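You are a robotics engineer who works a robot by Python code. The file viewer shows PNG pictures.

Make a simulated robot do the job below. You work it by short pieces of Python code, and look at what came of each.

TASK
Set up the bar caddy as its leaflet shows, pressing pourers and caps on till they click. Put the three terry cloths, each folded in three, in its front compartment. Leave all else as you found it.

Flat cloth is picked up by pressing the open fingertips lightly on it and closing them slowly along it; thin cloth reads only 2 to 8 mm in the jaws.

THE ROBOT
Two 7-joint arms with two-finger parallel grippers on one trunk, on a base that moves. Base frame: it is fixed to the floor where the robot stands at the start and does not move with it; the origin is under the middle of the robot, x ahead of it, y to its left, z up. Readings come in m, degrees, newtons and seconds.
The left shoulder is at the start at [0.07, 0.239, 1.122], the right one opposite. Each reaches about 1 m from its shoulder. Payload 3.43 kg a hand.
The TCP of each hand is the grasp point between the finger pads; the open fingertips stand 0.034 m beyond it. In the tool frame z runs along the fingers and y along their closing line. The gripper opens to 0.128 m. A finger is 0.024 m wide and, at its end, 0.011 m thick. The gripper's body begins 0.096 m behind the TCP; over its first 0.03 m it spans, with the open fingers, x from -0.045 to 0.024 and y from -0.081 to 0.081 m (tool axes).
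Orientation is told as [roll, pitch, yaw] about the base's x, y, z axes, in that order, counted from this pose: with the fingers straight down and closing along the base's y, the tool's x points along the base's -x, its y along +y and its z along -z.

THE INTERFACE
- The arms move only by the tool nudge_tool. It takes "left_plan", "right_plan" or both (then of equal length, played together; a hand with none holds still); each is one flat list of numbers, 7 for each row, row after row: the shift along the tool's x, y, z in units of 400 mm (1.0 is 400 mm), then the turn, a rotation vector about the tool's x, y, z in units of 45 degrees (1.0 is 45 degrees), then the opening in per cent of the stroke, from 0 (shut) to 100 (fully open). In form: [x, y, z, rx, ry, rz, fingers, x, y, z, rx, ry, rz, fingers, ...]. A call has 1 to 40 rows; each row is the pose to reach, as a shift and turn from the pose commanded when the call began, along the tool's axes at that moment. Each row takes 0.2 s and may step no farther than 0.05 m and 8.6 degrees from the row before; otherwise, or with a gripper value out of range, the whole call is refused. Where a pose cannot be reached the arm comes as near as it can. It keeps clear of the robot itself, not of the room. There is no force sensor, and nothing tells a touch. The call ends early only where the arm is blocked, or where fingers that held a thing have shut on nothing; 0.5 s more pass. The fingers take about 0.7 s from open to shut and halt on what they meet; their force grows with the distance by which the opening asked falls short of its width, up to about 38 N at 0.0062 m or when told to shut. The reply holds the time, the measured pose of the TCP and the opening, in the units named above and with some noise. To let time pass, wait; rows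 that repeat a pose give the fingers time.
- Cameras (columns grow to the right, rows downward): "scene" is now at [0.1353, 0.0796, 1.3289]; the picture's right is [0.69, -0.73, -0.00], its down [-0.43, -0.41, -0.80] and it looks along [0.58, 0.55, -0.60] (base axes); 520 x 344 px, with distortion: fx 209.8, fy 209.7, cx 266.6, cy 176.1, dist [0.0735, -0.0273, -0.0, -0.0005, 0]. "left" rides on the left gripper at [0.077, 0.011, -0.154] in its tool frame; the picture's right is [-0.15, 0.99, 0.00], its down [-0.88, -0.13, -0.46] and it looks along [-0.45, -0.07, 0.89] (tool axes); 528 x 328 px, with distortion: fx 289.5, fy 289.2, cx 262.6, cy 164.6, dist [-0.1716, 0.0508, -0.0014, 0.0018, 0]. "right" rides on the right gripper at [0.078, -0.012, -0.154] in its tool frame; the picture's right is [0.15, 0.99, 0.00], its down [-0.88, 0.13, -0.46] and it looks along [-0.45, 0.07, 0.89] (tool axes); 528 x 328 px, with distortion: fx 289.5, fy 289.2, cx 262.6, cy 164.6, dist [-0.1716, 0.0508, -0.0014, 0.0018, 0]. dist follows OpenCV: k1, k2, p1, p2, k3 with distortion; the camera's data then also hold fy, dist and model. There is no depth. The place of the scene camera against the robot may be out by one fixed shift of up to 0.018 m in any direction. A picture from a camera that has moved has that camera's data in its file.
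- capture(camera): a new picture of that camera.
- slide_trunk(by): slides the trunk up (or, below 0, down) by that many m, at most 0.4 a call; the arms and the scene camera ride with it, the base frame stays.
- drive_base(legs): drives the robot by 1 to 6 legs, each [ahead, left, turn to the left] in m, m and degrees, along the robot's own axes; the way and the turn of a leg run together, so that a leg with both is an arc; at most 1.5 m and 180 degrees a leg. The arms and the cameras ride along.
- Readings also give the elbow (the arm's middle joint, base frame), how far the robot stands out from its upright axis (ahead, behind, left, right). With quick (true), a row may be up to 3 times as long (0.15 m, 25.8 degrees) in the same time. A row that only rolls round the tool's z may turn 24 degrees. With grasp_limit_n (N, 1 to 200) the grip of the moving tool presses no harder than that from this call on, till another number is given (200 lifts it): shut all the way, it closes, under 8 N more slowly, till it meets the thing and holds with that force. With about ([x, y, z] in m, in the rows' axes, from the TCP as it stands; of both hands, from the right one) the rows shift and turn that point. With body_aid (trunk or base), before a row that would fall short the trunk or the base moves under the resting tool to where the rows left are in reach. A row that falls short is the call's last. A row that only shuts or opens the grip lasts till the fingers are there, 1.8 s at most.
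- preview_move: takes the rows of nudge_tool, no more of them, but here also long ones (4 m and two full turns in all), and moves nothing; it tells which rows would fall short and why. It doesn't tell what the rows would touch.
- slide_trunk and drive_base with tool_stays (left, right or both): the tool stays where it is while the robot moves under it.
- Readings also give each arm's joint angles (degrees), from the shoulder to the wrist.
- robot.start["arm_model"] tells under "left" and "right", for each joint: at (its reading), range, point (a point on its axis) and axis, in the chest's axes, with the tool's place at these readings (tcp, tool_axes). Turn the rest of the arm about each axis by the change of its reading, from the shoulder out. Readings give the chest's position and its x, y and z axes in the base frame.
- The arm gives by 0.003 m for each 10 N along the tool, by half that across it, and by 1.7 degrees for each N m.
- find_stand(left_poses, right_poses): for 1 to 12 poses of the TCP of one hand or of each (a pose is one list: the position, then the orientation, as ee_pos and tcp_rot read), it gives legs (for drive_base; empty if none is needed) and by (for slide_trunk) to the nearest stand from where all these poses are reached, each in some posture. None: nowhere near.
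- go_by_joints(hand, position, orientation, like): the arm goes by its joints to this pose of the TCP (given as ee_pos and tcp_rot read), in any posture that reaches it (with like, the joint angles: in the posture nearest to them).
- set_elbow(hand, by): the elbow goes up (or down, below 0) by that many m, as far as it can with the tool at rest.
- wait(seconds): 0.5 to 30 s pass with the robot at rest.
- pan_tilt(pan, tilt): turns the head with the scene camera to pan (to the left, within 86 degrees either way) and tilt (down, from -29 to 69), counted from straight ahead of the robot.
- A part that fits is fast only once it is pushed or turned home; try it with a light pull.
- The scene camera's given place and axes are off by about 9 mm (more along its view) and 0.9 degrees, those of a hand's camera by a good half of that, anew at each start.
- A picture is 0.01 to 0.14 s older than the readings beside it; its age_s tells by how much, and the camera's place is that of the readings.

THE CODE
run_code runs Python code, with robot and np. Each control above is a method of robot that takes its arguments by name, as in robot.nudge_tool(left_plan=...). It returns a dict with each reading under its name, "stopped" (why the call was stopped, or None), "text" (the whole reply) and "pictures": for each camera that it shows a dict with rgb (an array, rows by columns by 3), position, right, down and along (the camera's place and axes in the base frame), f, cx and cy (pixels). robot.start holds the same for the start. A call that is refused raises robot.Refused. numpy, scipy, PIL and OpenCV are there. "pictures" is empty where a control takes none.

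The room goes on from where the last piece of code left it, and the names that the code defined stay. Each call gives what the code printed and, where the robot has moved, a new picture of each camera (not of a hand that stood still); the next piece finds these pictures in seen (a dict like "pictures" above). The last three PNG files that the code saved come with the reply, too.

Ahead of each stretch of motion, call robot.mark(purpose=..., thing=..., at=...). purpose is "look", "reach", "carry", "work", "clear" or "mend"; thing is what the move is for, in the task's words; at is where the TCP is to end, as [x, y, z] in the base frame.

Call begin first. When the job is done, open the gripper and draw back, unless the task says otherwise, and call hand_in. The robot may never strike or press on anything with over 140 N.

Request:
begin()

```text
The code runs in /workdir/runs/start0.
t: 0.0
left_ee_pos: [0.3327, 0.4698, 1.0929]
left_tcp_rot: [-0.1, -0.1, -0.3]
left_opening: 0.1279
left_joint angles: [22.1, 114.6, -1.2, 127.9, 121.4, -92.4, 33.2]
left_elbow: [0.033, 0.629, 1.299]
right_ee_pos: [0.4385, 0.0566, 1.0321]
right_tcp_rot: [-0.1, 0.1, 0.0]
right_opening: 0.1279
right_joint angles: [102.3, 9.2, -79.3, 111.3, 105.9, -97.1, 104.3]
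right_elbow: [0.487, -0.276, 1.219]
trunk travel left (down, up): [-0.602, 0.338]
robot x, y, heading: [-0.0004, 0.0009, -0.3]
stands out: [0.56, 0.3, 0.72, 0.34]
chest position: [0.0032, 0.0022, 1.1216]
chest axes: [[1.0, 0.0, -0.0028], [0.0, 1.0, -0.002], [0.0028, 0.002, 1.0]]
head pan, tilt: [43.3, 36.3]
at 0 s; pictures: scene, right, left
```

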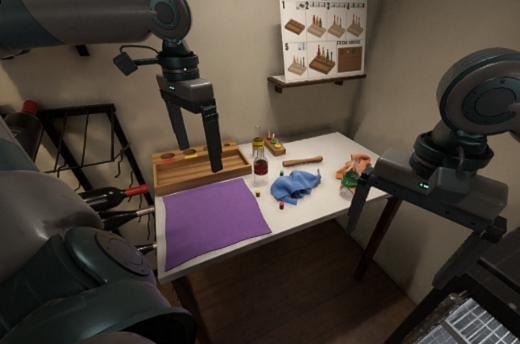

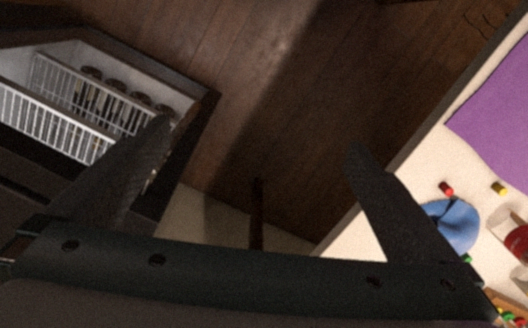

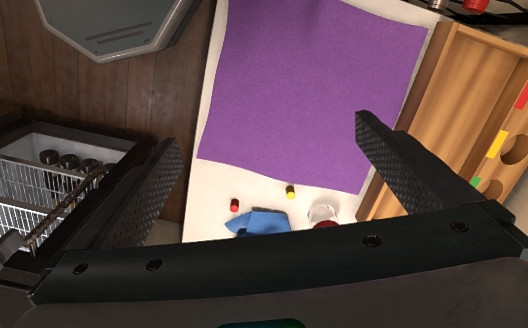

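```python
from PIL import Image
import cv2, os
print(os.getcwd())
print(robot.start.keys())
for k,v in robot.start.items():
    if k not in('pictures','text'): print(k,v)
for k,p in robot.start['pictures'].items():
    print(k,{a:b for a,b in p.items() if a!='rgb'})
def save(p,name,box=None,s=3):
    im=Image.fromarray(p['rgb'] if isinstance(p,dict) else p)
    if box: im=im.crop(box)
    im=im.resize((int(im.width*s),int(im.height*s)),Image.LANCZOS); im.save(name)
P=robot.start['pictures']
save(P['scene'],'a.png',(130,100,400,290),5)
save(P['scene'],'b.png',(260,0,380,100),9)
```

```text
/workdir/runs/start0
dict_keys(['stopped', 'text', 't', 'left_ee_pos', 'left_tcp_rot', 'left_opening', 'left_joint angles', 'left_elbow', 'right_ee_pos', 'right_tcp_rot', 'right_opening', 'right_joint angles', 'right_elbow', 'trunk travel left (down, up)', 'robot x, y, heading', 'stands out', 'chest position', 'chest axes', 'head pan, tilt', 'pictures', 'arm_model'])
stopped None
t 0.0
left_ee_pos [0.3327, 0.4698, 1.0929]
left_tcp_rot [-0.1, -0.1, -0.3]
left_opening 0.1279
left_joint angles [22.1, 114.6, -1.2, 127.9, 121.4, -92.4, 33.2]
left_elbow [0.033, 0.629, 1.299]
right_ee_pos [0.4385, 0.0566, 1.0321]
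right_tcp_rot [-0.1, 0.1, 0.0]
right_opening 0.1279
right_joint angles [102.3, 9.2, -79.3, 111.3, 105.9, -97.1, 104.3]
right_elbow [0.487, -0.276, 1.219]
trunk travel left (down, up) [-0.602, 0.338]
robot x, y, heading [-0.0004, 0.0009, -0.3]
stands out [0.56, 0.3, 0.72, 0.34]
chest position [0.0032, 0.0022, 1.1216]
chest axes [[1.0, 0.0, -0.0028], [0.0, 1.0, -0.002], [0.0028, 0.002, 1.0]]
head pan, tilt [43.3, 36.3]
arm_model {'left': {'at': [22.1, 114.55, -1.24, 127.89, 121.42, -92.45, 33.22], 'range': [[-66.0, 170.0], [-23.0, 147.0], [-147.0, 147.0], [2.0, 144.0], [-164.0, 164.0], [-115.0, 115.0], [-172.0, 172.0]], 'point': [[0.0668, 0.1611, 0.0009], [0.0668, 0.2372, 0.001], [0.0466, 0.354, 0.0507], [0.0298, 0.6268, 0.1783], [0.1342, 0.591, 0.2006], [0.3248, 0.4648, 0.2114], [0.3252, 0.4649, 0.1564]], 'axis': [[0.0, -1.0, -0.002], [0.9254, -0.0007, 0.3789], [0.1574, -0.9088, -0.3863], [0.3245, 0.4171, -0.849], [-0.8328, 0.5516, -0.0473], [-0.5519, -0.8339, -0.0065], [-0.0074, -0.0029, 1.0]], 'slides': [False, False, False, False, False, False, False], 'tcp': [0.3265, 0.4654, -0.0246], 'tool_axes': [[-1.0, 0.0049, -0.0074], [0.0049, 1.0, 0.003], [0.0074, 0.0029, -1.0]]}, 'right': {'at': [102.32, 9.15, -79.29, 111.29, 105.93, -97.1, 104.25], 'range': [[-66.0, 170.0], [-23.0, 147.0], [-147.0, 147.0], [2.0, 144.0], [-164.0, 164.0], [-115.0, 115.0], [-172.0, 172.0]], 'point': [[0.0668, -0.1655, 0.0002], [0.0668, -0.2416, 0.0001], [0.1907, -0.2621, 0.0275], [0.4834, -0.2783, 0.0984], [0.4877, -0.1681, 0.1209], [0.4316, 0.0519, 0.1495], [0.4318, 0.0521, 0.0945]], 'axis': [[0.0, -1.0, -0.002], [0.2161, 0.0019, -0.9764], [0.9639, -0.1595, 0.213], [-0.2412, -0.1853, 0.9526], [-0.2452, 0.9614, 0.1249], [0.9691, 0.2465, 0.0051], [0.0047, 0.0025, -1.0]], 'slides': [False, False, False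, False, False, False, False], 'tcp': [0.4327, 0.0525, -0.0865], 'tool_axes': [[-1.0, -0.0003, -0.0047], [-0.0003, 1.0, 0.0025], [0.0047, 0.0025, -1.0]]}}
scene {'position': array([0.1353, 0.0796, 1.3289]), 'right': array([ 6.863e-01, -7.273e-01, -5.000e-04]), 'down': array([-0.4333, -0.4083, -0.8035]), 'along': array([ 0.5842,  0.5516, -0.5953]), 'f': 209.8, 'cx': 266.6, 'cy': 176.1, 'fy': 209.7, 'dist': array([ 0.0735, -0.0273, -0.    , -0.0005,  0.    ]), 'model': 'radial', 'age_s': 0.11}
right {'position': array([0.362 , 0.0441, 1.1862]), 'right': array([-0.1472,  0.9891, -0.0018]), 'down': array([0.8807, 0.132 , 0.4549]), 'along': array([ 0.4501,  0.0653, -0.8906]), 'f': 289.5, 'cx': 262.6, 'cy': 164.6, 'fy': 289.2, 'dist': array([-0.1716,  0.0508, -0.0014,  0.0018,  0.    ]), 'model': 'radial', 'age_s': 0.125}
left {'position': array([0.2557, 0.4803, 1.2474]), 'right': array([ 0.1506,  0.9886, -0.0012]), 'down': array([ 0.879 , -0.1333,  0.4578]), 'along': array([ 0.4524, -0.07  , -0.8891]), 'f': 289.5, 'cx': 262.6, 'cy': 164.6, 'fy': 289.2, 'dist': array([-0.1716,  0.0508, -0.0014,  0.0018,  0.    ]), 'model': 'radial', 'age_s': 0.098}
at 0 s; pictures: a.png, b.png
```

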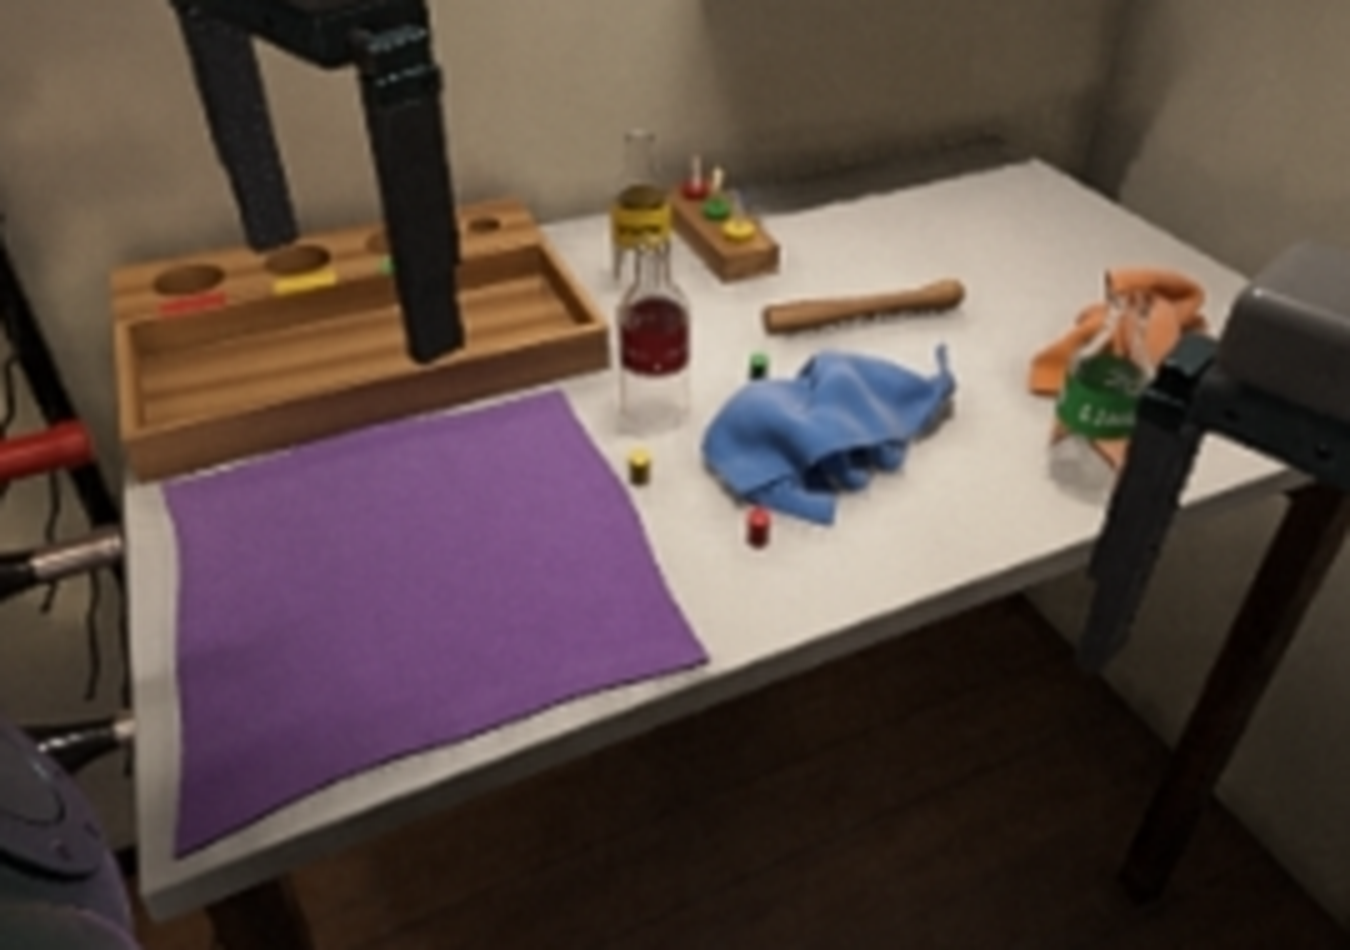

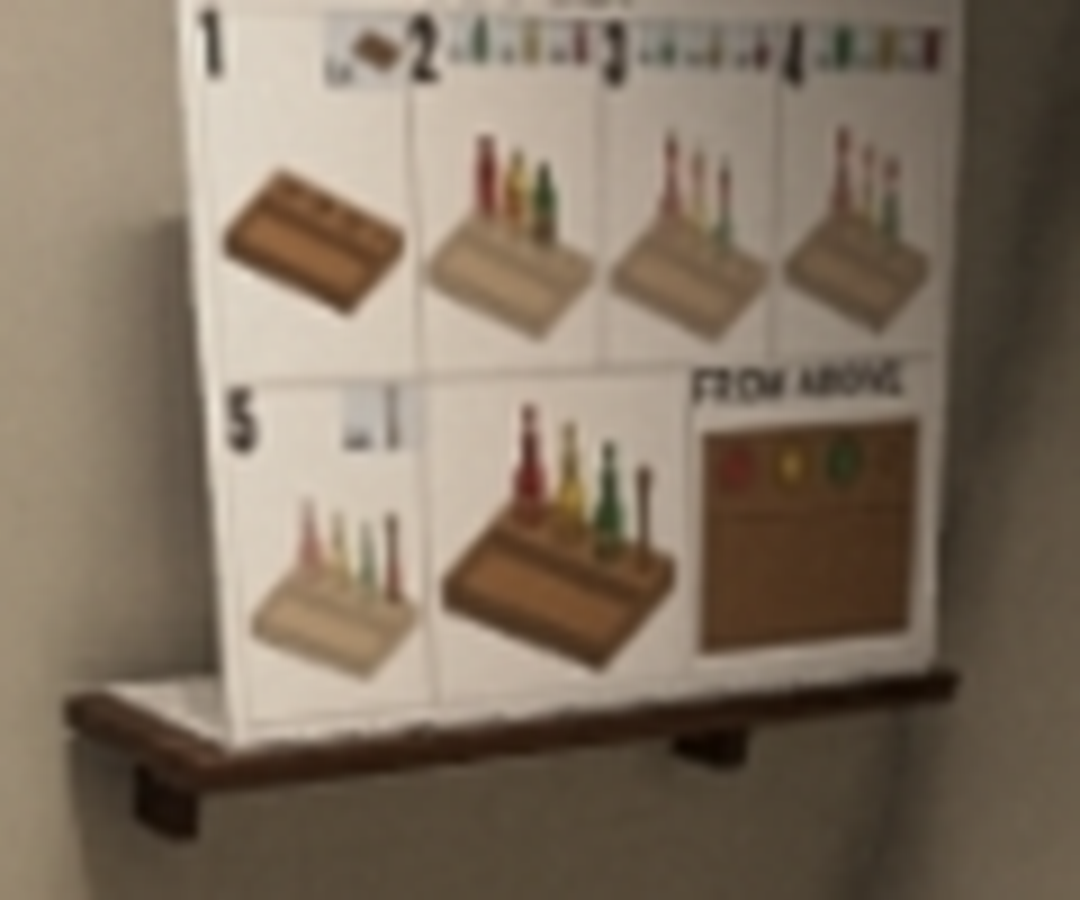

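```python
from scipy.spatial.transform import Rotation as Rot
np.set_printoptions(precision=4,suppress=True,linewidth=150)
def Kof(p): return np.array([[p['f'],0,p['cx']],[0,p.get('fy',p['f']),p['cy']],[0,0,1.]])
def Rof(p): return np.array([p['right'],p['down'],p['along']],float).T
def ray(p,u,v):
    x=cv2.undistortPointsIter(np.array([[[u,v]]],float),Kof(p),np.array(p['dist'],float),None,None,(cv2.TERM_CRITERIA_COUNT|cv2.TERM_CRITERIA_EPS,100,1e-9))[0,0]
    d=Rof(p)@np.array([x[0],x[1],1.]); return np.array(p['position'],float),d/np.linalg.norm(d)
def onz(p,u,v,z):
    o,d=ray(p,u,v); return o+d*(z-o[2])/d[2]
def proj(p,X):
    X=np.atleast_2d(np.array(X,float)); c=(X-p['position'])@Rof(p)
    uv,_=cv2.projectPoints(c,np.zeros(3),np.zeros(3),Kof(p),np.array(p['dist'],float)); return uv[:,0]
def tri(obs):
    A=np.zeros((3,3));b=np.zeros(3);rs=[]
    for p,u,v in obs:
        o,d=ray(p,u,v);M=np.eye(3)-np.outer(d,d);A+=M;b+=M@o;rs.append((o,M))
    X=np.linalg.solve(A,b); return X,[round(float(np.linalg.norm(M@(X-o))),4) for o,M in rs]
S,L,R=P['scene'],P['left'],P['right']
def sc(x,y): return (130+x/5-0.5+0.1,100+y/5-0.5+0.1)
print('yellow cap',tri([(S,*sc(639,466)),(L,290,192),(R,499,188)]))
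print('red cap',tri([(S,*sc(757,527)),(L,234,205),(R,447,188)]))
print('corner',tri([(S,*sc(708,659)),(L,197,158),(R,445,124)]))
print('corner2',tri([(S,*sc(562,392)),(L,360,194)]))
save(L,'a.png',None,2.5); save(R,'b.png',None,2.5); save(S,'c.png',None,2.5)
```

```text
yellow cap (array([0.5371, 0.4902, 0.8142]), [0.0154, 0.0042, 0.0122])
red cap (array([0.5484, 0.3864, 0.816 ]), [0.0147, 0.0038, 0.0121])
corner (array([0.4485, 0.3406, 0.8074]), [0.0146, 0.0038, 0.0123])
corner2 (array([0.5531, 0.6081, 0.8261]), [0.0005, 0.0005])
at 0 s; pictures: a.png, b.png, c.png
```

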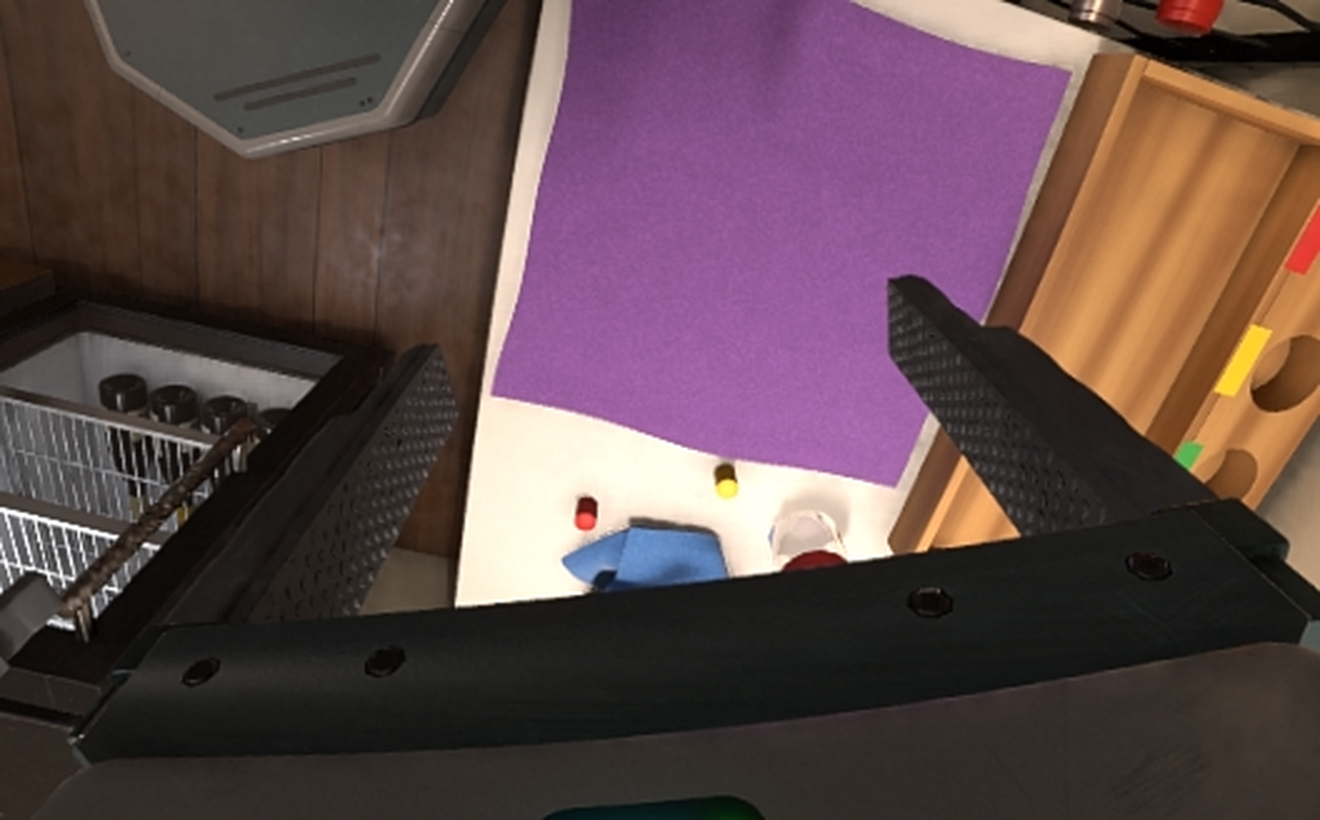

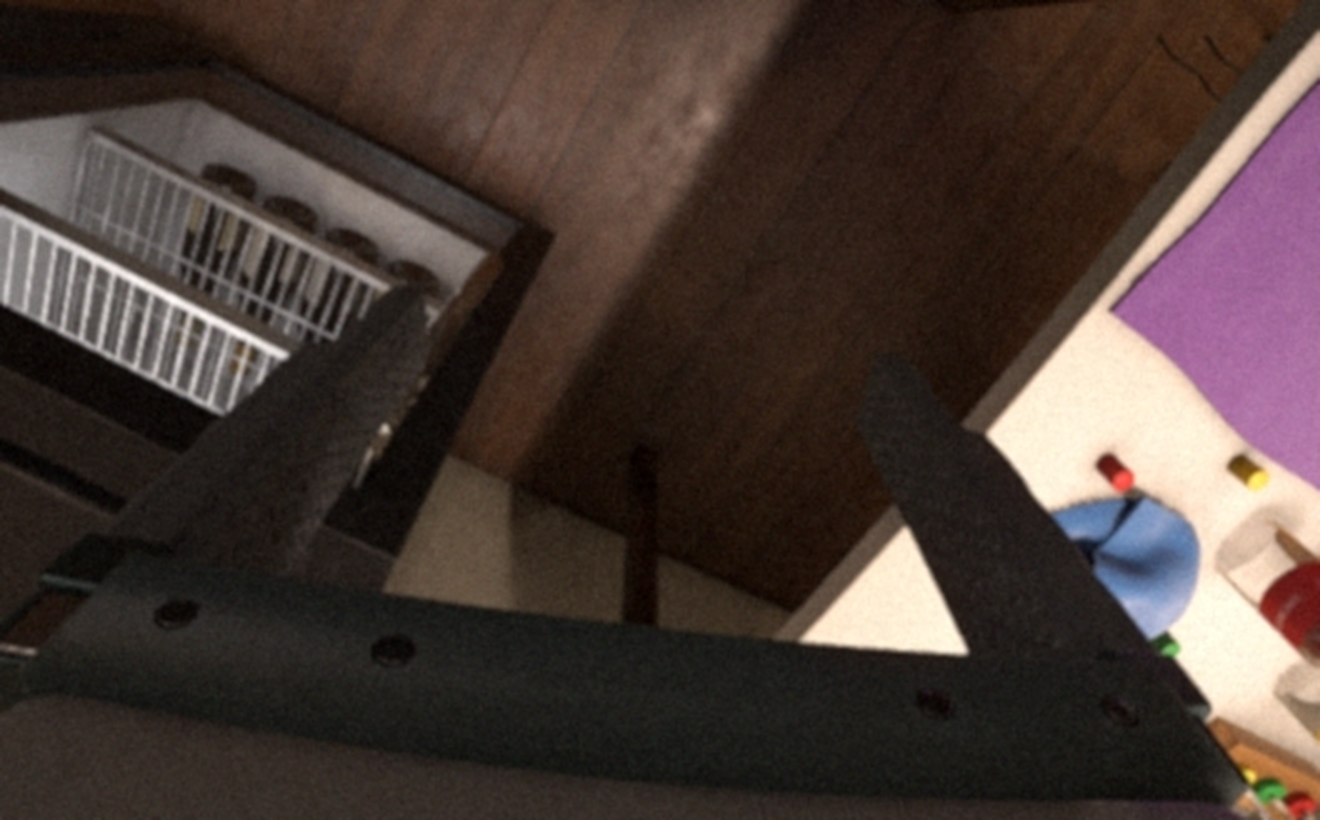

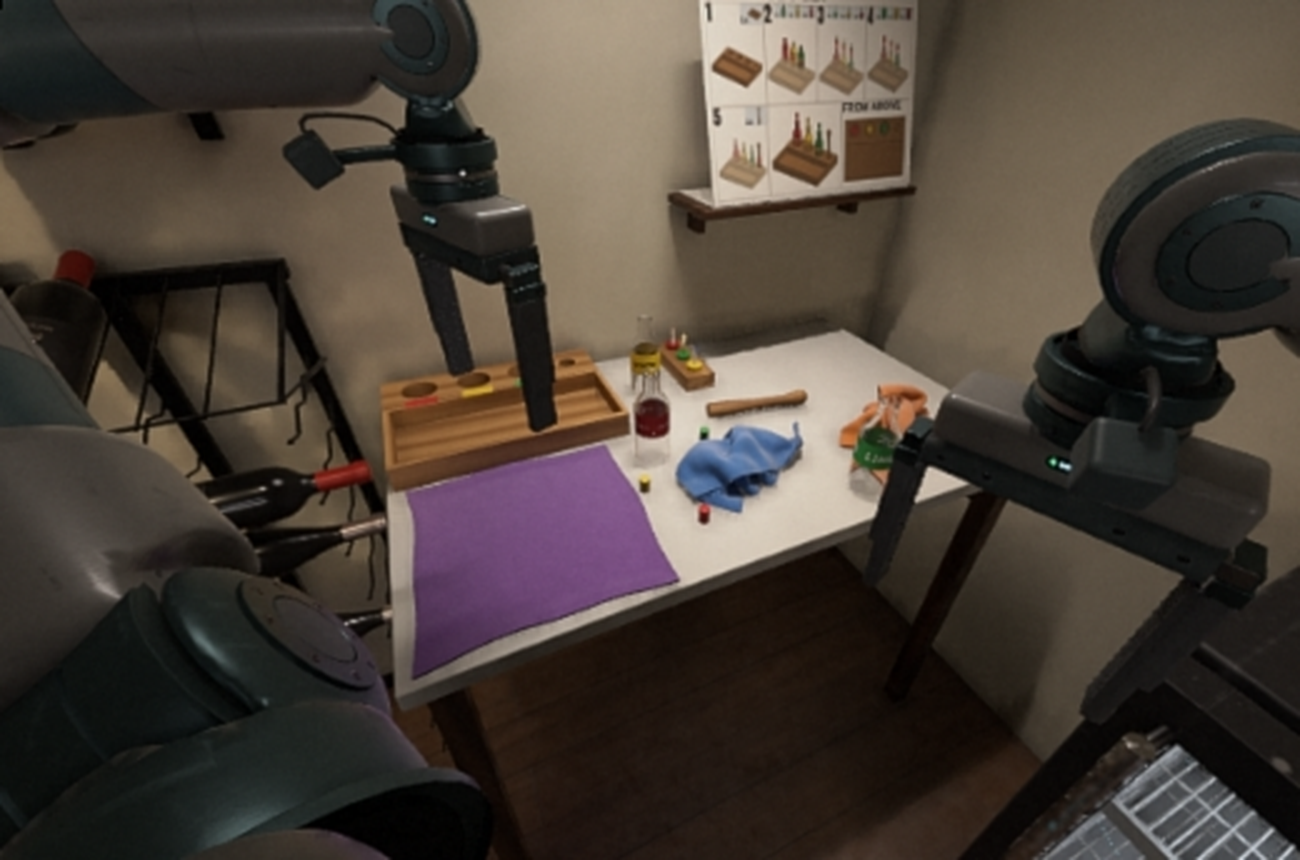

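```python
def s25(x,y): return (x/2.5-0.3,y/2.5-0.3)
for n,xy in dict(tFL=(396,697),tBR=(840,330),tFRish=(975,485),tBLish=(385,490),cl1=(413,676),cl2=(679,580),cl3=(609,446),cl4=(405,491)).items():
    print(n,onz(S,*s25(*xy),0.80))
print('leg foot',onz(S,*s25(897,697),0), 'wall base',onz(S,*s25(840,548),0),onz(S,*s25(1040,755),0))
print('fridge', onz(R,*s25(550,232),0),onz(R,*s25(215,62),0))
robot.mark(purpose='look',thing='leaflet',at=[0.333,0.470,1.093])
r1=robot.pan_tilt(pan=25,tilt=12)
c1=robot.capture(camera='scene'); A1=c1['pictures']['scene']
r1=robot.pan_tilt(pan=-45,tilt=45)
c2=robot.capture(camera='scene'); A2=c2['pictures']['scene']
print(c2['text'])
save(A1,'a.png',None,2.5);save(A2,'b.png',None,2.5)
```

```text
tFL [0.1537 0.4714 0.8   ]
tBR [1.2486 0.575  0.8   ]
tFRish [0.8892 0.1595 0.8   ]
tBLish [0.2795 0.7899 0.8   ]
cl1 [0.1749 0.4803 0.8   ]
cl2 [0.4532 0.3598 0.8   ]
cl3 [0.5774 0.6309 0.8   ]
cl4 [0.2981 0.7666 0.8   ]
leg foot [1.0471 0.1423 0.    ] wall base [1.3987 0.4861 0.    ] [ 1.1448 -0.147   0.    ]
fridge [ 0.6565 -0.0939  0.    ] [ 0.4422 -0.667   0.    ]
taken
at 3 s; pictures: scene, a.png, b.png
```

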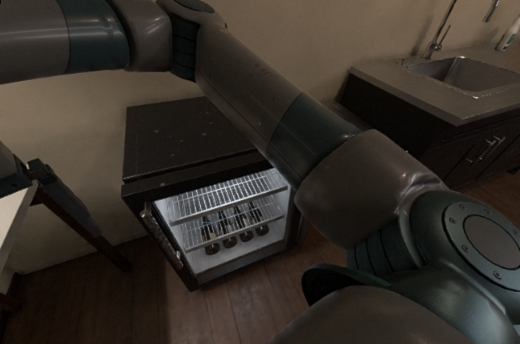

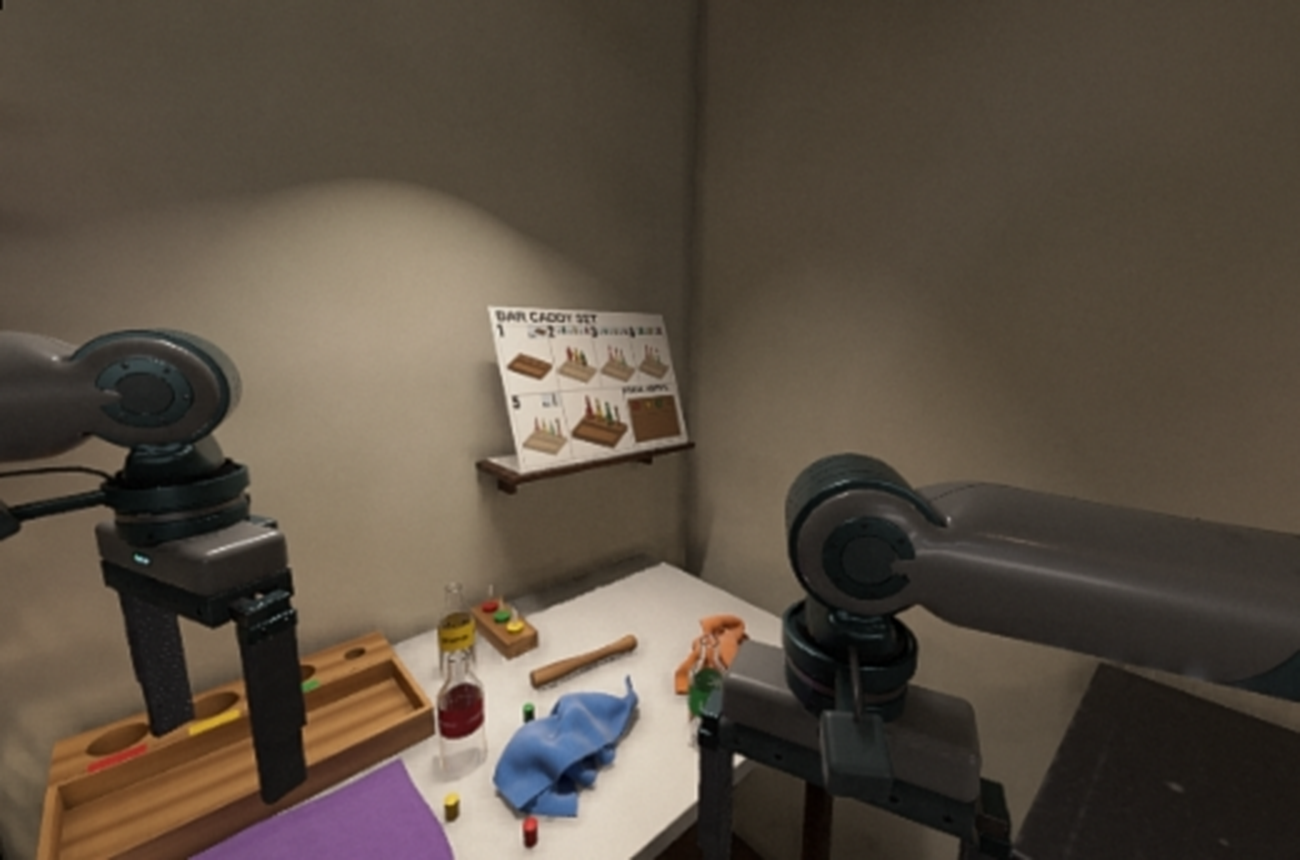

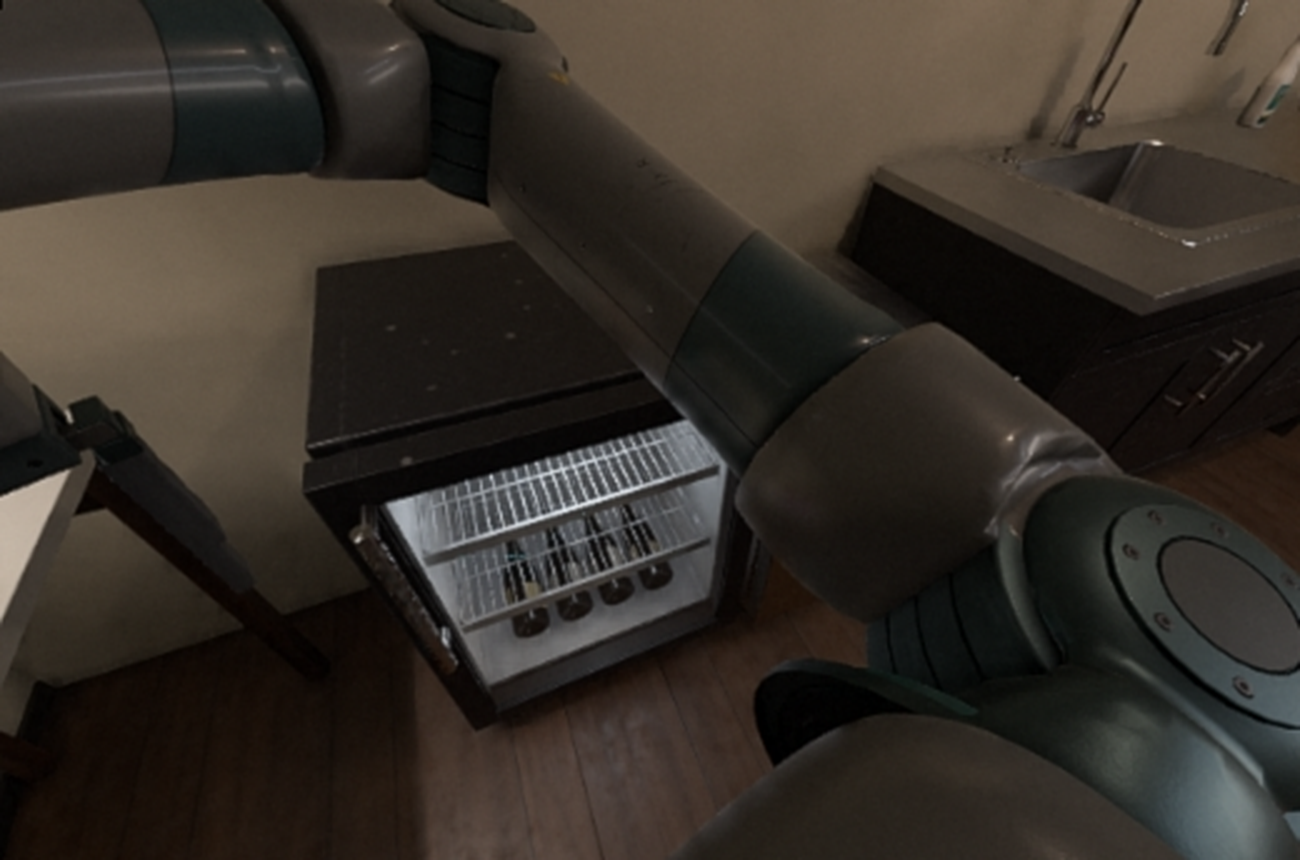

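```python
robot.mark(purpose='look',thing='table and floor',at=[0.333,0.470,1.093])
r1=robot.pan_tilt(pan=35,tilt=69)
c3=robot.capture(camera='scene'); A3=c3['pictures']['scene']
print({a:b for a,b in A3.items() if a!='rgb'})
im=A3['rgb'].astype(float)/255
save((255*im**0.55).astype(np.uint8),'a.png',None,2.5)
```

```text
{'position': array([0.1085, 0.0411, 1.277 ]), 'right': array([ 0.5746, -0.8185,  0.    ]), 'down': array([-0.7638, -0.5362, -0.3593]), 'along': array([ 0.294 ,  0.2064, -0.9332]), 'f': 209.8, 'cx': 266.6, 'cy': 176.1, 'fy': 209.7, 'dist': array([ 0.0735, -0.0273, -0.    , -0.0005,  0.    ]), 'model': 'radial', 'age_s': 0.114}
at 5 s; pictures: scene, a.png
```

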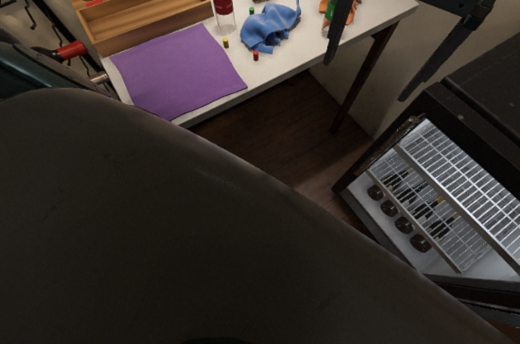

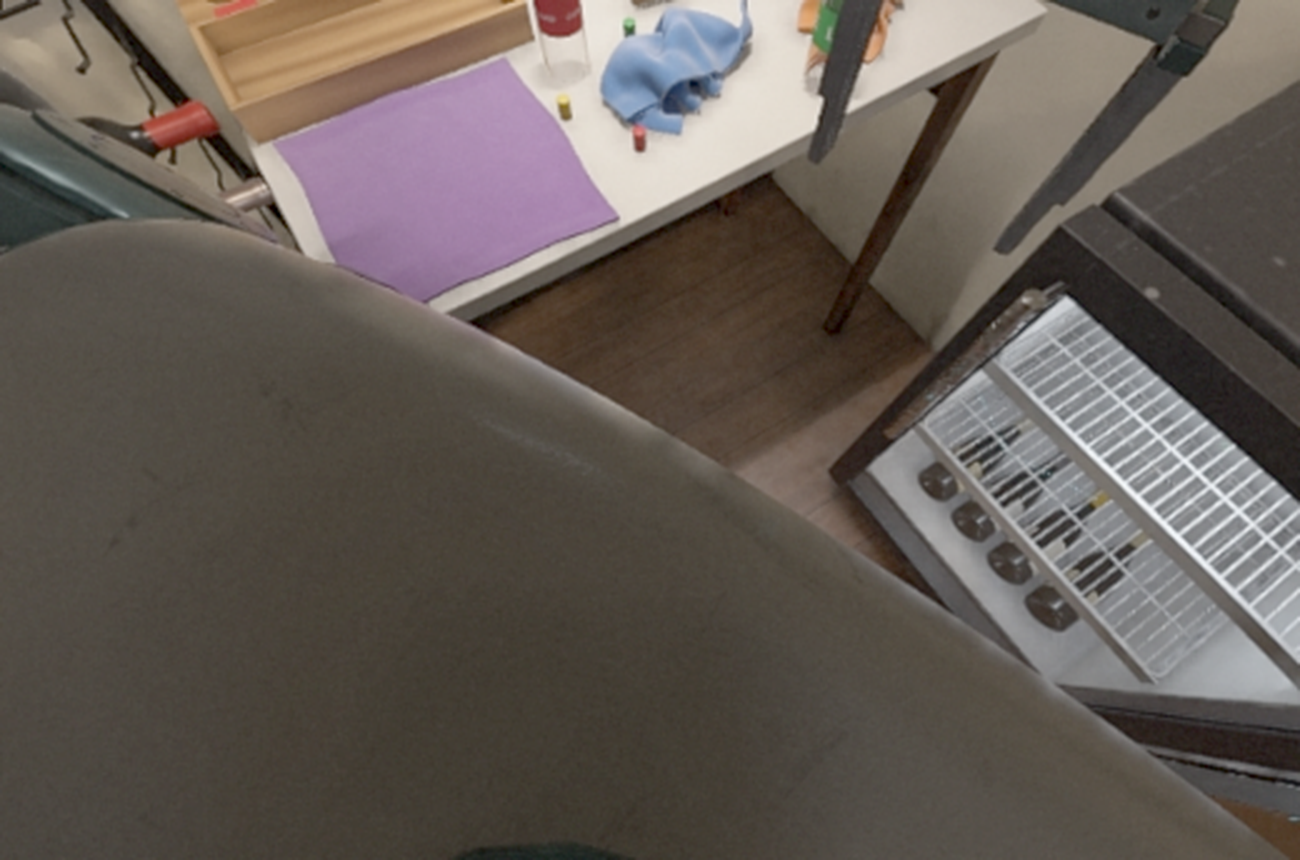

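```python
for z in (0.1,0.2,0.3,0.4):
    print(z,[onz(L,*s25(*xy),z)[:2] for xy in [(85,0),(112,68),(245,157),(415,124),(485,0)]])
# table front edge
pts=[onz(L,*s25(*xy),0.80) for xy in [(541,2),(505,215),(485,365),(455,605)]]
print(np.array(pts)); d=pts[-1]-pts[0]; print(np.degrees(np.arctan2(d[1],d[0])))
pts=[onz(A3,*s25(*xy),0.80) for xy in [(447,312),(1046,8)]]
print(np.array(pts)); d=pts[-1]-pts[0]; print(np.degrees(np.arctan2(d[1],d[0])))
pts=[onz(R,*s25(*xy),0.80) for xy in [(1319,28),(985,432),(800,642)]]
print(np.array(pts)); d=pts[-1]-pts[0]; print(np.degrees(np.arctan2(d[1],d[0])))
TH=np.radians(67.0)
U=np.array([np.sin(TH),-np.cos(TH),0]);V=np.array([np.cos(TH),np.sin(TH),0]);Z=np.array([0,0,1.])
def uv(X): X=np.array(X); return np.array([X@U,X@V,X[2]])
print('fridge foot',uv(onz(A3,*s25(830,472),0)),uv(onz(A2,*s25(475,727),0)),uv(onz(A2,*s25(718,622),0)))
print('fridge top',tri([(A3,*s25(1060,228)),(A2,*s25(305,490))]))
for z in (0.8,0.85):print(uv(onz(A3,*s25(1060,228),z)),uv(onz(A2,*s25(305,490),z)))
print('handle', [uv(onz(A3,*s25(1035,297),z)) for z in (0.6,0.7,0.75)])
print('leg',uv(onz(A3,*s25(832,330),0)), uv(onz(R,*s25(645,447),0)))
print('left leg top', uv(onz(S,*s25(450,705),0.76)))
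print('wine', [uv(onz(S,*s25(370,470),z)) for z in (0.7,0.8,0.9)])
print('sink', uv(onz(A2,*s25(1148,300),0.9)))
```

```text
0.1 [array([-0.0005, -0.3794]), array([ 0.0997, -0.3789]), array([ 0.281 , -0.2003]), array([0.2899, 0.0957]), array([0.1367, 0.2433])]
0.2 [array([ 0.0218, -0.3044]), array([ 0.1133, -0.3041]), array([ 0.2788, -0.1409]), array([0.2869, 0.1292]), array([0.147, 0.264])]
0.3 [array([ 0.0442, -0.2295]), array([ 0.1269, -0.2292]), array([ 0.2766, -0.0816]), array([0.2839, 0.1627]), array([0.1574, 0.2846])]
0.4 [array([ 0.0665, -0.1546]), array([ 0.1405, -0.1543]), array([ 0.2744, -0.0223]), array([0.281 , 0.1963]), array([0.1678, 0.3053])]
[[0.2163 0.4192 0.8   ]
 [0.3329 0.3723 0.8   ]
 [0.43   0.3346 0.8   ]
 [0.6369 0.2511 0.8   ]]
-21.781426550591124
[[0.2447 0.4213 0.8   ]
 [1.0577 0.0884 0.8   ]]
-22.26903580134567
[[0.2809 0.3835 0.8   ]
 [0.5407 0.2781 0.8   ]
 [0.7298 0.2043 0.8   ]]
-21.765277297489796
fridge foot [0.6494 0.2077 0.    ] [ 0.6742  0.2311 -0.    ] [ 0.6866 -0.3835  0.    ]
fridge top (array([ 0.7096, -0.0607,  0.815 ]), [0.0082, 0.0082])
[0.684  0.2205 0.8   ] [0.7041 0.2352 0.8   ]
[0.621  0.2058 0.85  ] [0.6495 0.2108 0.85  ]
handle [array([0.8106, 0.2063, 0.6   ]), array([0.7032, 0.1877, 0.7   ]), array([0.6496, 0.1784, 0.75  ])]
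leg [0.9139 0.5363 0.    ] [0.9088 0.5151 0.    ]
left leg top [-0.0014  0.4885  0.76  ]
wine [array([-0.1027,  1.0413,  0.7   ]), array([-0.0715,  0.8958,  0.8   ]), array([-0.0403,  0.7503,  0.9   ])]
sink [ 0.5327 -0.9249  0.9   ]
at 5 s; pictures: none, as the robot has not moved
```

```python
TH=np.radians(68.0)
U=np.array([np.sin(TH),-np.cos(TH),0]);V=np.array([np.cos(TH),np.sin(TH),0])
robot.mark(purpose='look',thing='room left of the table',at=[0.333,0.470,1.093])
r1=robot.pan_tilt(pan=80,tilt=22)
c4=robot.capture(camera='scene'); A4=c4['pictures']['scene']
def gam(p,g=0.6): return (255*(p['rgb'].astype(float)/255)**g).astype(np.uint8)
save(gam(A4),'a.png',None,2.5)
```

```text
at 7 s; pictures: scene, a.png
```

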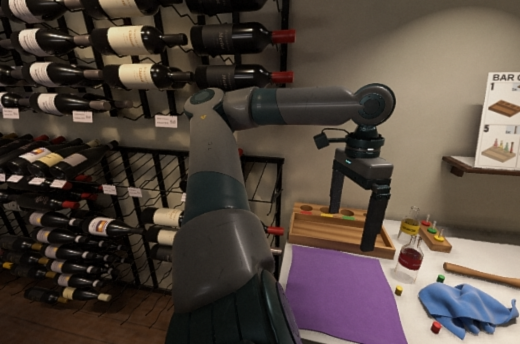

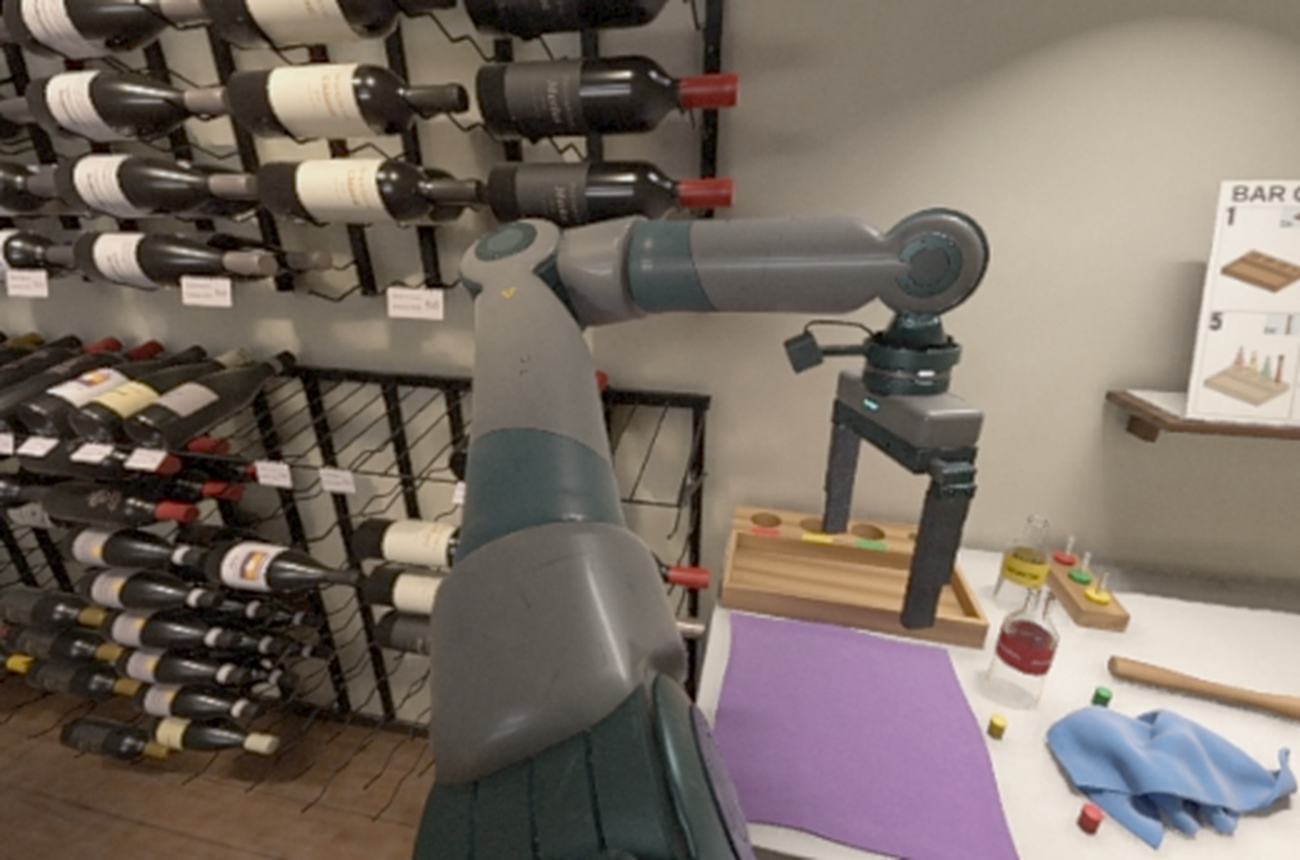

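```python
for (a,b) in [((478,95),(737,90)),((489,190),(732,192)),((232,100),(467,98)),((258,190),(480,190))]:
    o,d1=ray(A4,*s25(*a));o,d2=ray(A4,*s25(*b))
    # same v, length 0.30
    p1=d1/(d1@V);p2=d2/(d2@V);k=0.30/np.linalg.norm(p1-p2)
    print(uv(o+k*p1),uv(o+k*p2))
print('rack corner',tri([(A4,*s25(710,398)),(S,*s25(287,260))]))
print('shelf corner',tri([(A4,*s25(1107,393)),(S,*s25(669,193)),(A1,*s25(476,463))]))
for n,xy in dict(cBL=(737,508),cFL=(722,585),cFR=(988,625),wr=(766,520),wg=(867,531)).items(): print(n,uv(onz(A4,*s25(*xy),0.85)))
AM=robot.start['arm_model']
def fk(side,q,full=False):
    m=AM[side];Rm=np.eye(3);t=np.zeros(3);pts=[];axs=[]
    for i in range(7):
        p=np.array(m['point'][i]);a=np.array(m['axis'][i]);a=a/np.linalg.norm(a)
        pts.append(Rm@p+t);axs.append(Rm@a)
        Ri=Rot.from_rotvec(a*np.radians(q[i]-m['at'][i])).as_matrix()
        t=t+Rm@(p-Ri@p);Rm=Rm@Ri
    T=Rm@np.array(m['tcp'])+t;Ra=Rm@np.array(m['tool_axes']).T
    return (T,Ra,np.array(pts),np.array(axs)) if full else (T,Ra)
for s in('left','right'):
    T,Ra,pts,ax=fk(s,AM[s]['at'],True);print(np.linalg.norm(pts[3]-pts[1]),np.linalg.norm(pts[5]-pts[3]),np.linalg.norm(T-pts[5]))
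    T,Ra,pts,ax=fk(s,[0,0,0,2,0,0,0],True);print(pts,T,Ra)
```

```text
[-0.3434  0.8119  1.4939] [-0.0434  0.8119  1.4876]
[-0.3435  0.8086  1.3964] [-0.0435  0.8086  1.3919]
[-0.6323  0.7672  1.4873] [-0.3323  0.7672  1.4825]
[-0.6327  0.7685  1.3927] [-0.3327  0.7685  1.3941]
rack corner (array([0.3539, 1.1599, 1.0276]), [0.0082, 0.0082])
shelf corner (array([0.9706, 0.869 , 1.0921]), [0.0099, 0.005, 0.008])
cBL [-0.0325  1.0502  0.85  ]
cFL [-0.0343  0.8078  0.85  ]
cFR [0.3264 0.8024 0.85  ]
wr [0.0243 1.0162 0.85  ]
wg [0.2013 1.0163 0.85  ]
0.4296422348885175 0.3381783700948362 0.2360068854927754
[[ 0.0668  0.1611  0.0009]
 [ 0.0668  0.2372  0.001 ]
 [ 0.0672  0.2375 -0.1275]
 [ 0.1007  0.2381 -0.4273]
 [ 0.0721  0.2383 -0.5362]
 [ 0.0807  0.2388 -0.7649]
 [ 0.0828  0.2388 -0.8198]] [ 0.0896  0.2392 -1.0007] [[-0.9993 -0.      0.0378]
 [ 0.      1.      0.002 ]
 [-0.0379  0.0021 -0.9993]]
0.4296106842246826 0.3381220046078043 0.23600332624774592
[[ 0.0668 -0.1655  0.0002]
 [ 0.0669 -0.2416  0.    ]
 [ 0.0672 -0.2413 -0.1285]
 [ 0.1007 -0.2407 -0.4282]
 [ 0.072  -0.2405 -0.5371]
 [ 0.0807 -0.2401 -0.7658]
 [ 0.0828 -0.2399 -0.8207]] [ 0.0897 -0.2396 -1.0016] [[-0.9993  0.0001  0.0376]
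 [ 0.0002  1.      0.0019]
 [-0.0376  0.0019 -0.9993]]
at 7 s; pictures: none, as the robot has not moved
```

```python
def show(r,keys=('t','left_ee_pos','left_tcp_rot','left_opening','right_ee_pos','right_tcp_rot','right_opening','robot x, y, heading','stopped')):
    print({k:r.get(k) for k in keys})
robot.mark(purpose='reach',thing='stand at the table with the bar caddy',at=[0.49,0.57,1.15])
r=robot.slide_trunk(by=0.12)
def arc(d,phi):
    ph=np.radians(phi);M=np.array([[np.sin(ph),-(1-np.cos(ph))],[1-np.cos(ph),np.sin(ph)]])/ph
    return np.linalg.solve(M,d)
a=arc((0.27*U+0.06*V)[:2],68.3);print(a)
r=robot.drive_base(legs=[[float(a[0]),float(a[1]),68.3]])
print(r['text'])
x,y,h=r['robot x, y, heading'];print(uv([x,y,0]),h)
r=robot.pan_tilt(pan=0,tilt=38)
```

```text
[ 0.2126 -0.2026]
t: 12.1
left_ee_pos: [-0.0368, 0.4426, 1.2132]
left_tcp_rot: [-0.1, -0.1, 67.4]
left_opening: 0.1279
left_joint angles: [22.1, 114.7, -1.2, 127.8, 121.7, -92.5, 33.1]
left_elbow: [-0.297, 0.226, 1.419]
right_ee_pos: [0.3855, 0.3832, 1.1523]
right_tcp_rot: [-0.2, 0.1, 67.7]
right_opening: 0.1279
right_joint angles: [102.5, 9.1, -79.3, 111.2, 106.1, -97.1, 104.3]
right_elbow: [0.712, 0.302, 1.339]
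trunk travel left (down, up): [-0.721, 0.219]
robot x, y, heading: [0.2707, -0.0443, 67.8]
stands out: [0.56, 0.3, 0.72, 0.34]
chest position: [0.2704, -0.0397, 1.2405]
chest axes: [[0.3802, 0.9249, -0.0023], [-0.9249, 0.3802, -0.0023], [-0.0012, 0.003, 1.0]]
head pan, tilt: [80.1, 22.0]
[0.2676 0.0603 0.    ] 67.8
at 14 s; pictures: scene, right, left
```

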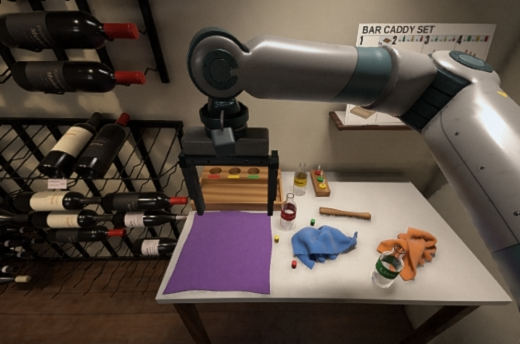

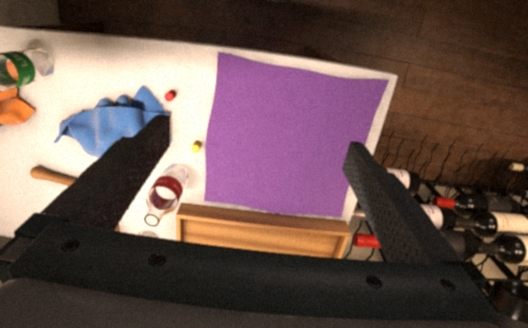

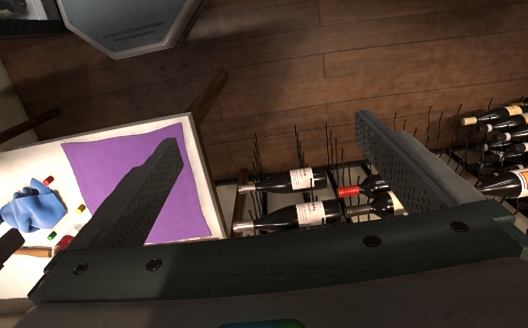

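```python
import copy
B=copy.deepcopy(seen)
print('left leg foot',uv(onz(B['left'],226,72,0)))
print('base',[uv(onz(B['left'],*xy,0.28)) for xy in [(115,59),(176,46),(62,26),(205,0)]])
print('table corner',uv(onz(B['left'],191,112,0.8)),uv(onz(B['right'],397,74,0.8)),uv(onz(B['scene'],156,299,0.8)),uv(onz(B['scene'],512,299,0.8)))
print(tri([(B['left'],191,112),(B['right'],397,74)]))
print('fridge',uv(onz(B['left'],60,28,0.0)))
```

```text
left leg foot [-0.005   0.5076  0.    ]
base [array([0.361 , 0.3398, 0.28  ]), array([0.1142, 0.3435, 0.28  ]), array([0.5316, 0.1772, 0.28  ]), array([-0.0243,  0.2115,  0.28  ])]
table corner [-0.0378  0.4639  0.8   ] [-0.0181  0.4661  0.8   ] [-0.039   0.4909  0.8   ] [0.9513 0.49   0.8   ]
(array([0.1478, 0.4463, 0.7756]), [0.001, 0.001])
fridge [0.7366 0.1467 0.    ]
at 14 s; pictures: none, as the robot has not moved
```

```python
robot.mark(purpose='reach',thing='stand at the table with the bar caddy',at=[0.49,0.56,1.15])
r=robot.drive_base(legs=[[0.20,-0.04,0.2]])
print(r['text'])
x,y,h=r['robot x, y, heading'];print(uv([x,y,0]),h)
```

```text
t: 16.3
left_ee_pos: [0.0797, 0.6178, 1.2128]
left_tcp_rot: [-0.1, 0.1, 67.4]
left_opening: 0.1279
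left_joint angles: [21.9, 114.8, -1.1, 127.7, 121.7, -92.5, 33.1]
left_elbow: [-0.182, 0.4, 1.419]
right_ee_pos: [0.5023, 0.5582, 1.1511]
right_tcp_rot: [-0.1, 0.2, 67.6]
right_opening: 0.1279
right_joint angles: [102.4, 9.2, -79.3, 111.2, 106.1, -97.1, 104.2]
right_elbow: [0.827, 0.475, 1.339]
trunk travel left (down, up): [-0.721, 0.219]
robot x, y, heading: [0.3875, 0.1289, 67.6]
stands out: [0.56, 0.3, 0.72, 0.34]
chest position: [0.3867, 0.135, 1.2405]
chest axes: [[0.3806, 0.9247, -0.0039], [-0.9247, 0.3806, -0.0017], [-0.0001, 0.0043, 1.0]]
head pan, tilt: [0.0, 38.1]
[0.311  0.2647 0.    ] 67.6
at 16 s; pictures: scene, right, left
```

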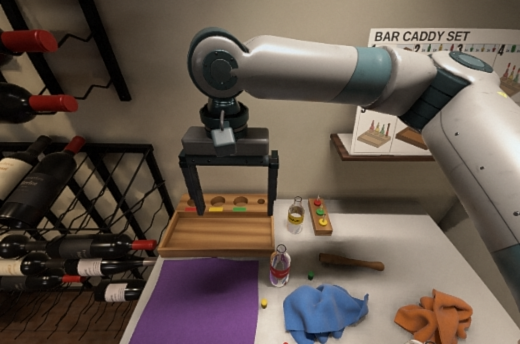

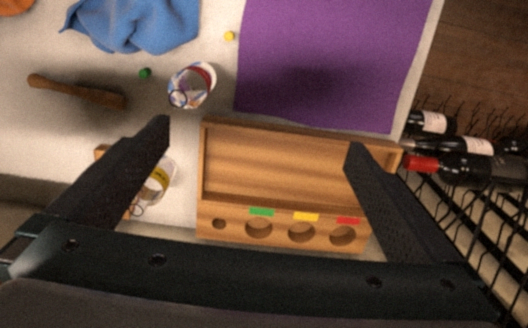

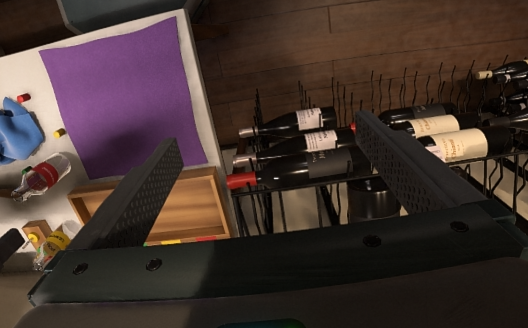

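```python
W=np.array([U,V,Z])   # base -> table-aligned frame (u right, v ahead, z up)
c=robot.capture(camera='right'); print(c.keys()); print(c['text'])
ps=[]
for i in range(6):
    c=robot.capture(camera='right');p=c['pictures']['right'];ps.append(p);print(p['position'],p['along'],p['right'],c.get('right_ee_pos'),c.get('right_tcp_rot'),c.get('t'))
def avgcap(cam,n=6):
    ps=[robot.capture(camera=cam)['pictures'][cam] for i in range(n)]
    p=dict(ps[-1]);p['rgb']=np.mean([q['rgb'].astype(float) for q in ps],0).round().astype(np.uint8)
    p['position']=np.mean([q['position'] for q in ps],0)
    Rm=Rot.from_matrix([Rof(q) for q in ps]).mean().as_matrix()
    p['right'],p['down'],p['along']=Rm.T
    return p
C={k:avgcap(k) for k in('scene','left','right')}
save(C['scene'],'a.png',(150,170,480,344),4);save(C['right'],'b.png',None,2.5);save(C['left'],'c.png',(0,0,264,300),4)
```

```text
dict_keys(['stopped', 'text', 'taken', 'pictures'])
taken
[0.484  0.4816 1.3056] [ 0.1106  0.4378 -0.8922] [-0.9706  0.2407 -0.0022] None None None
[0.484  0.4816 1.3056] [ 0.1106  0.4378 -0.8922] [-0.9706  0.2407 -0.0022] None None None
[0.484  0.4816 1.3056] [ 0.1106  0.4378 -0.8922] [-0.9706  0.2407 -0.0022] None None None
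[0.484  0.4816 1.3056] [ 0.1106  0.4378 -0.8922] [-0.9706  0.2407 -0.0022] None None None
[0.484  0.4816 1.3056] [ 0.1106  0.4378 -0.8922] [-0.9706  0.2407 -0.0022] None None None
[0.484  0.4816 1.3056] [ 0.1106  0.4378 -0.8922] [-0.9706  0.2407 -0.0022] None None None
at 16 s; pictures: a.png, b.png, c.png
```

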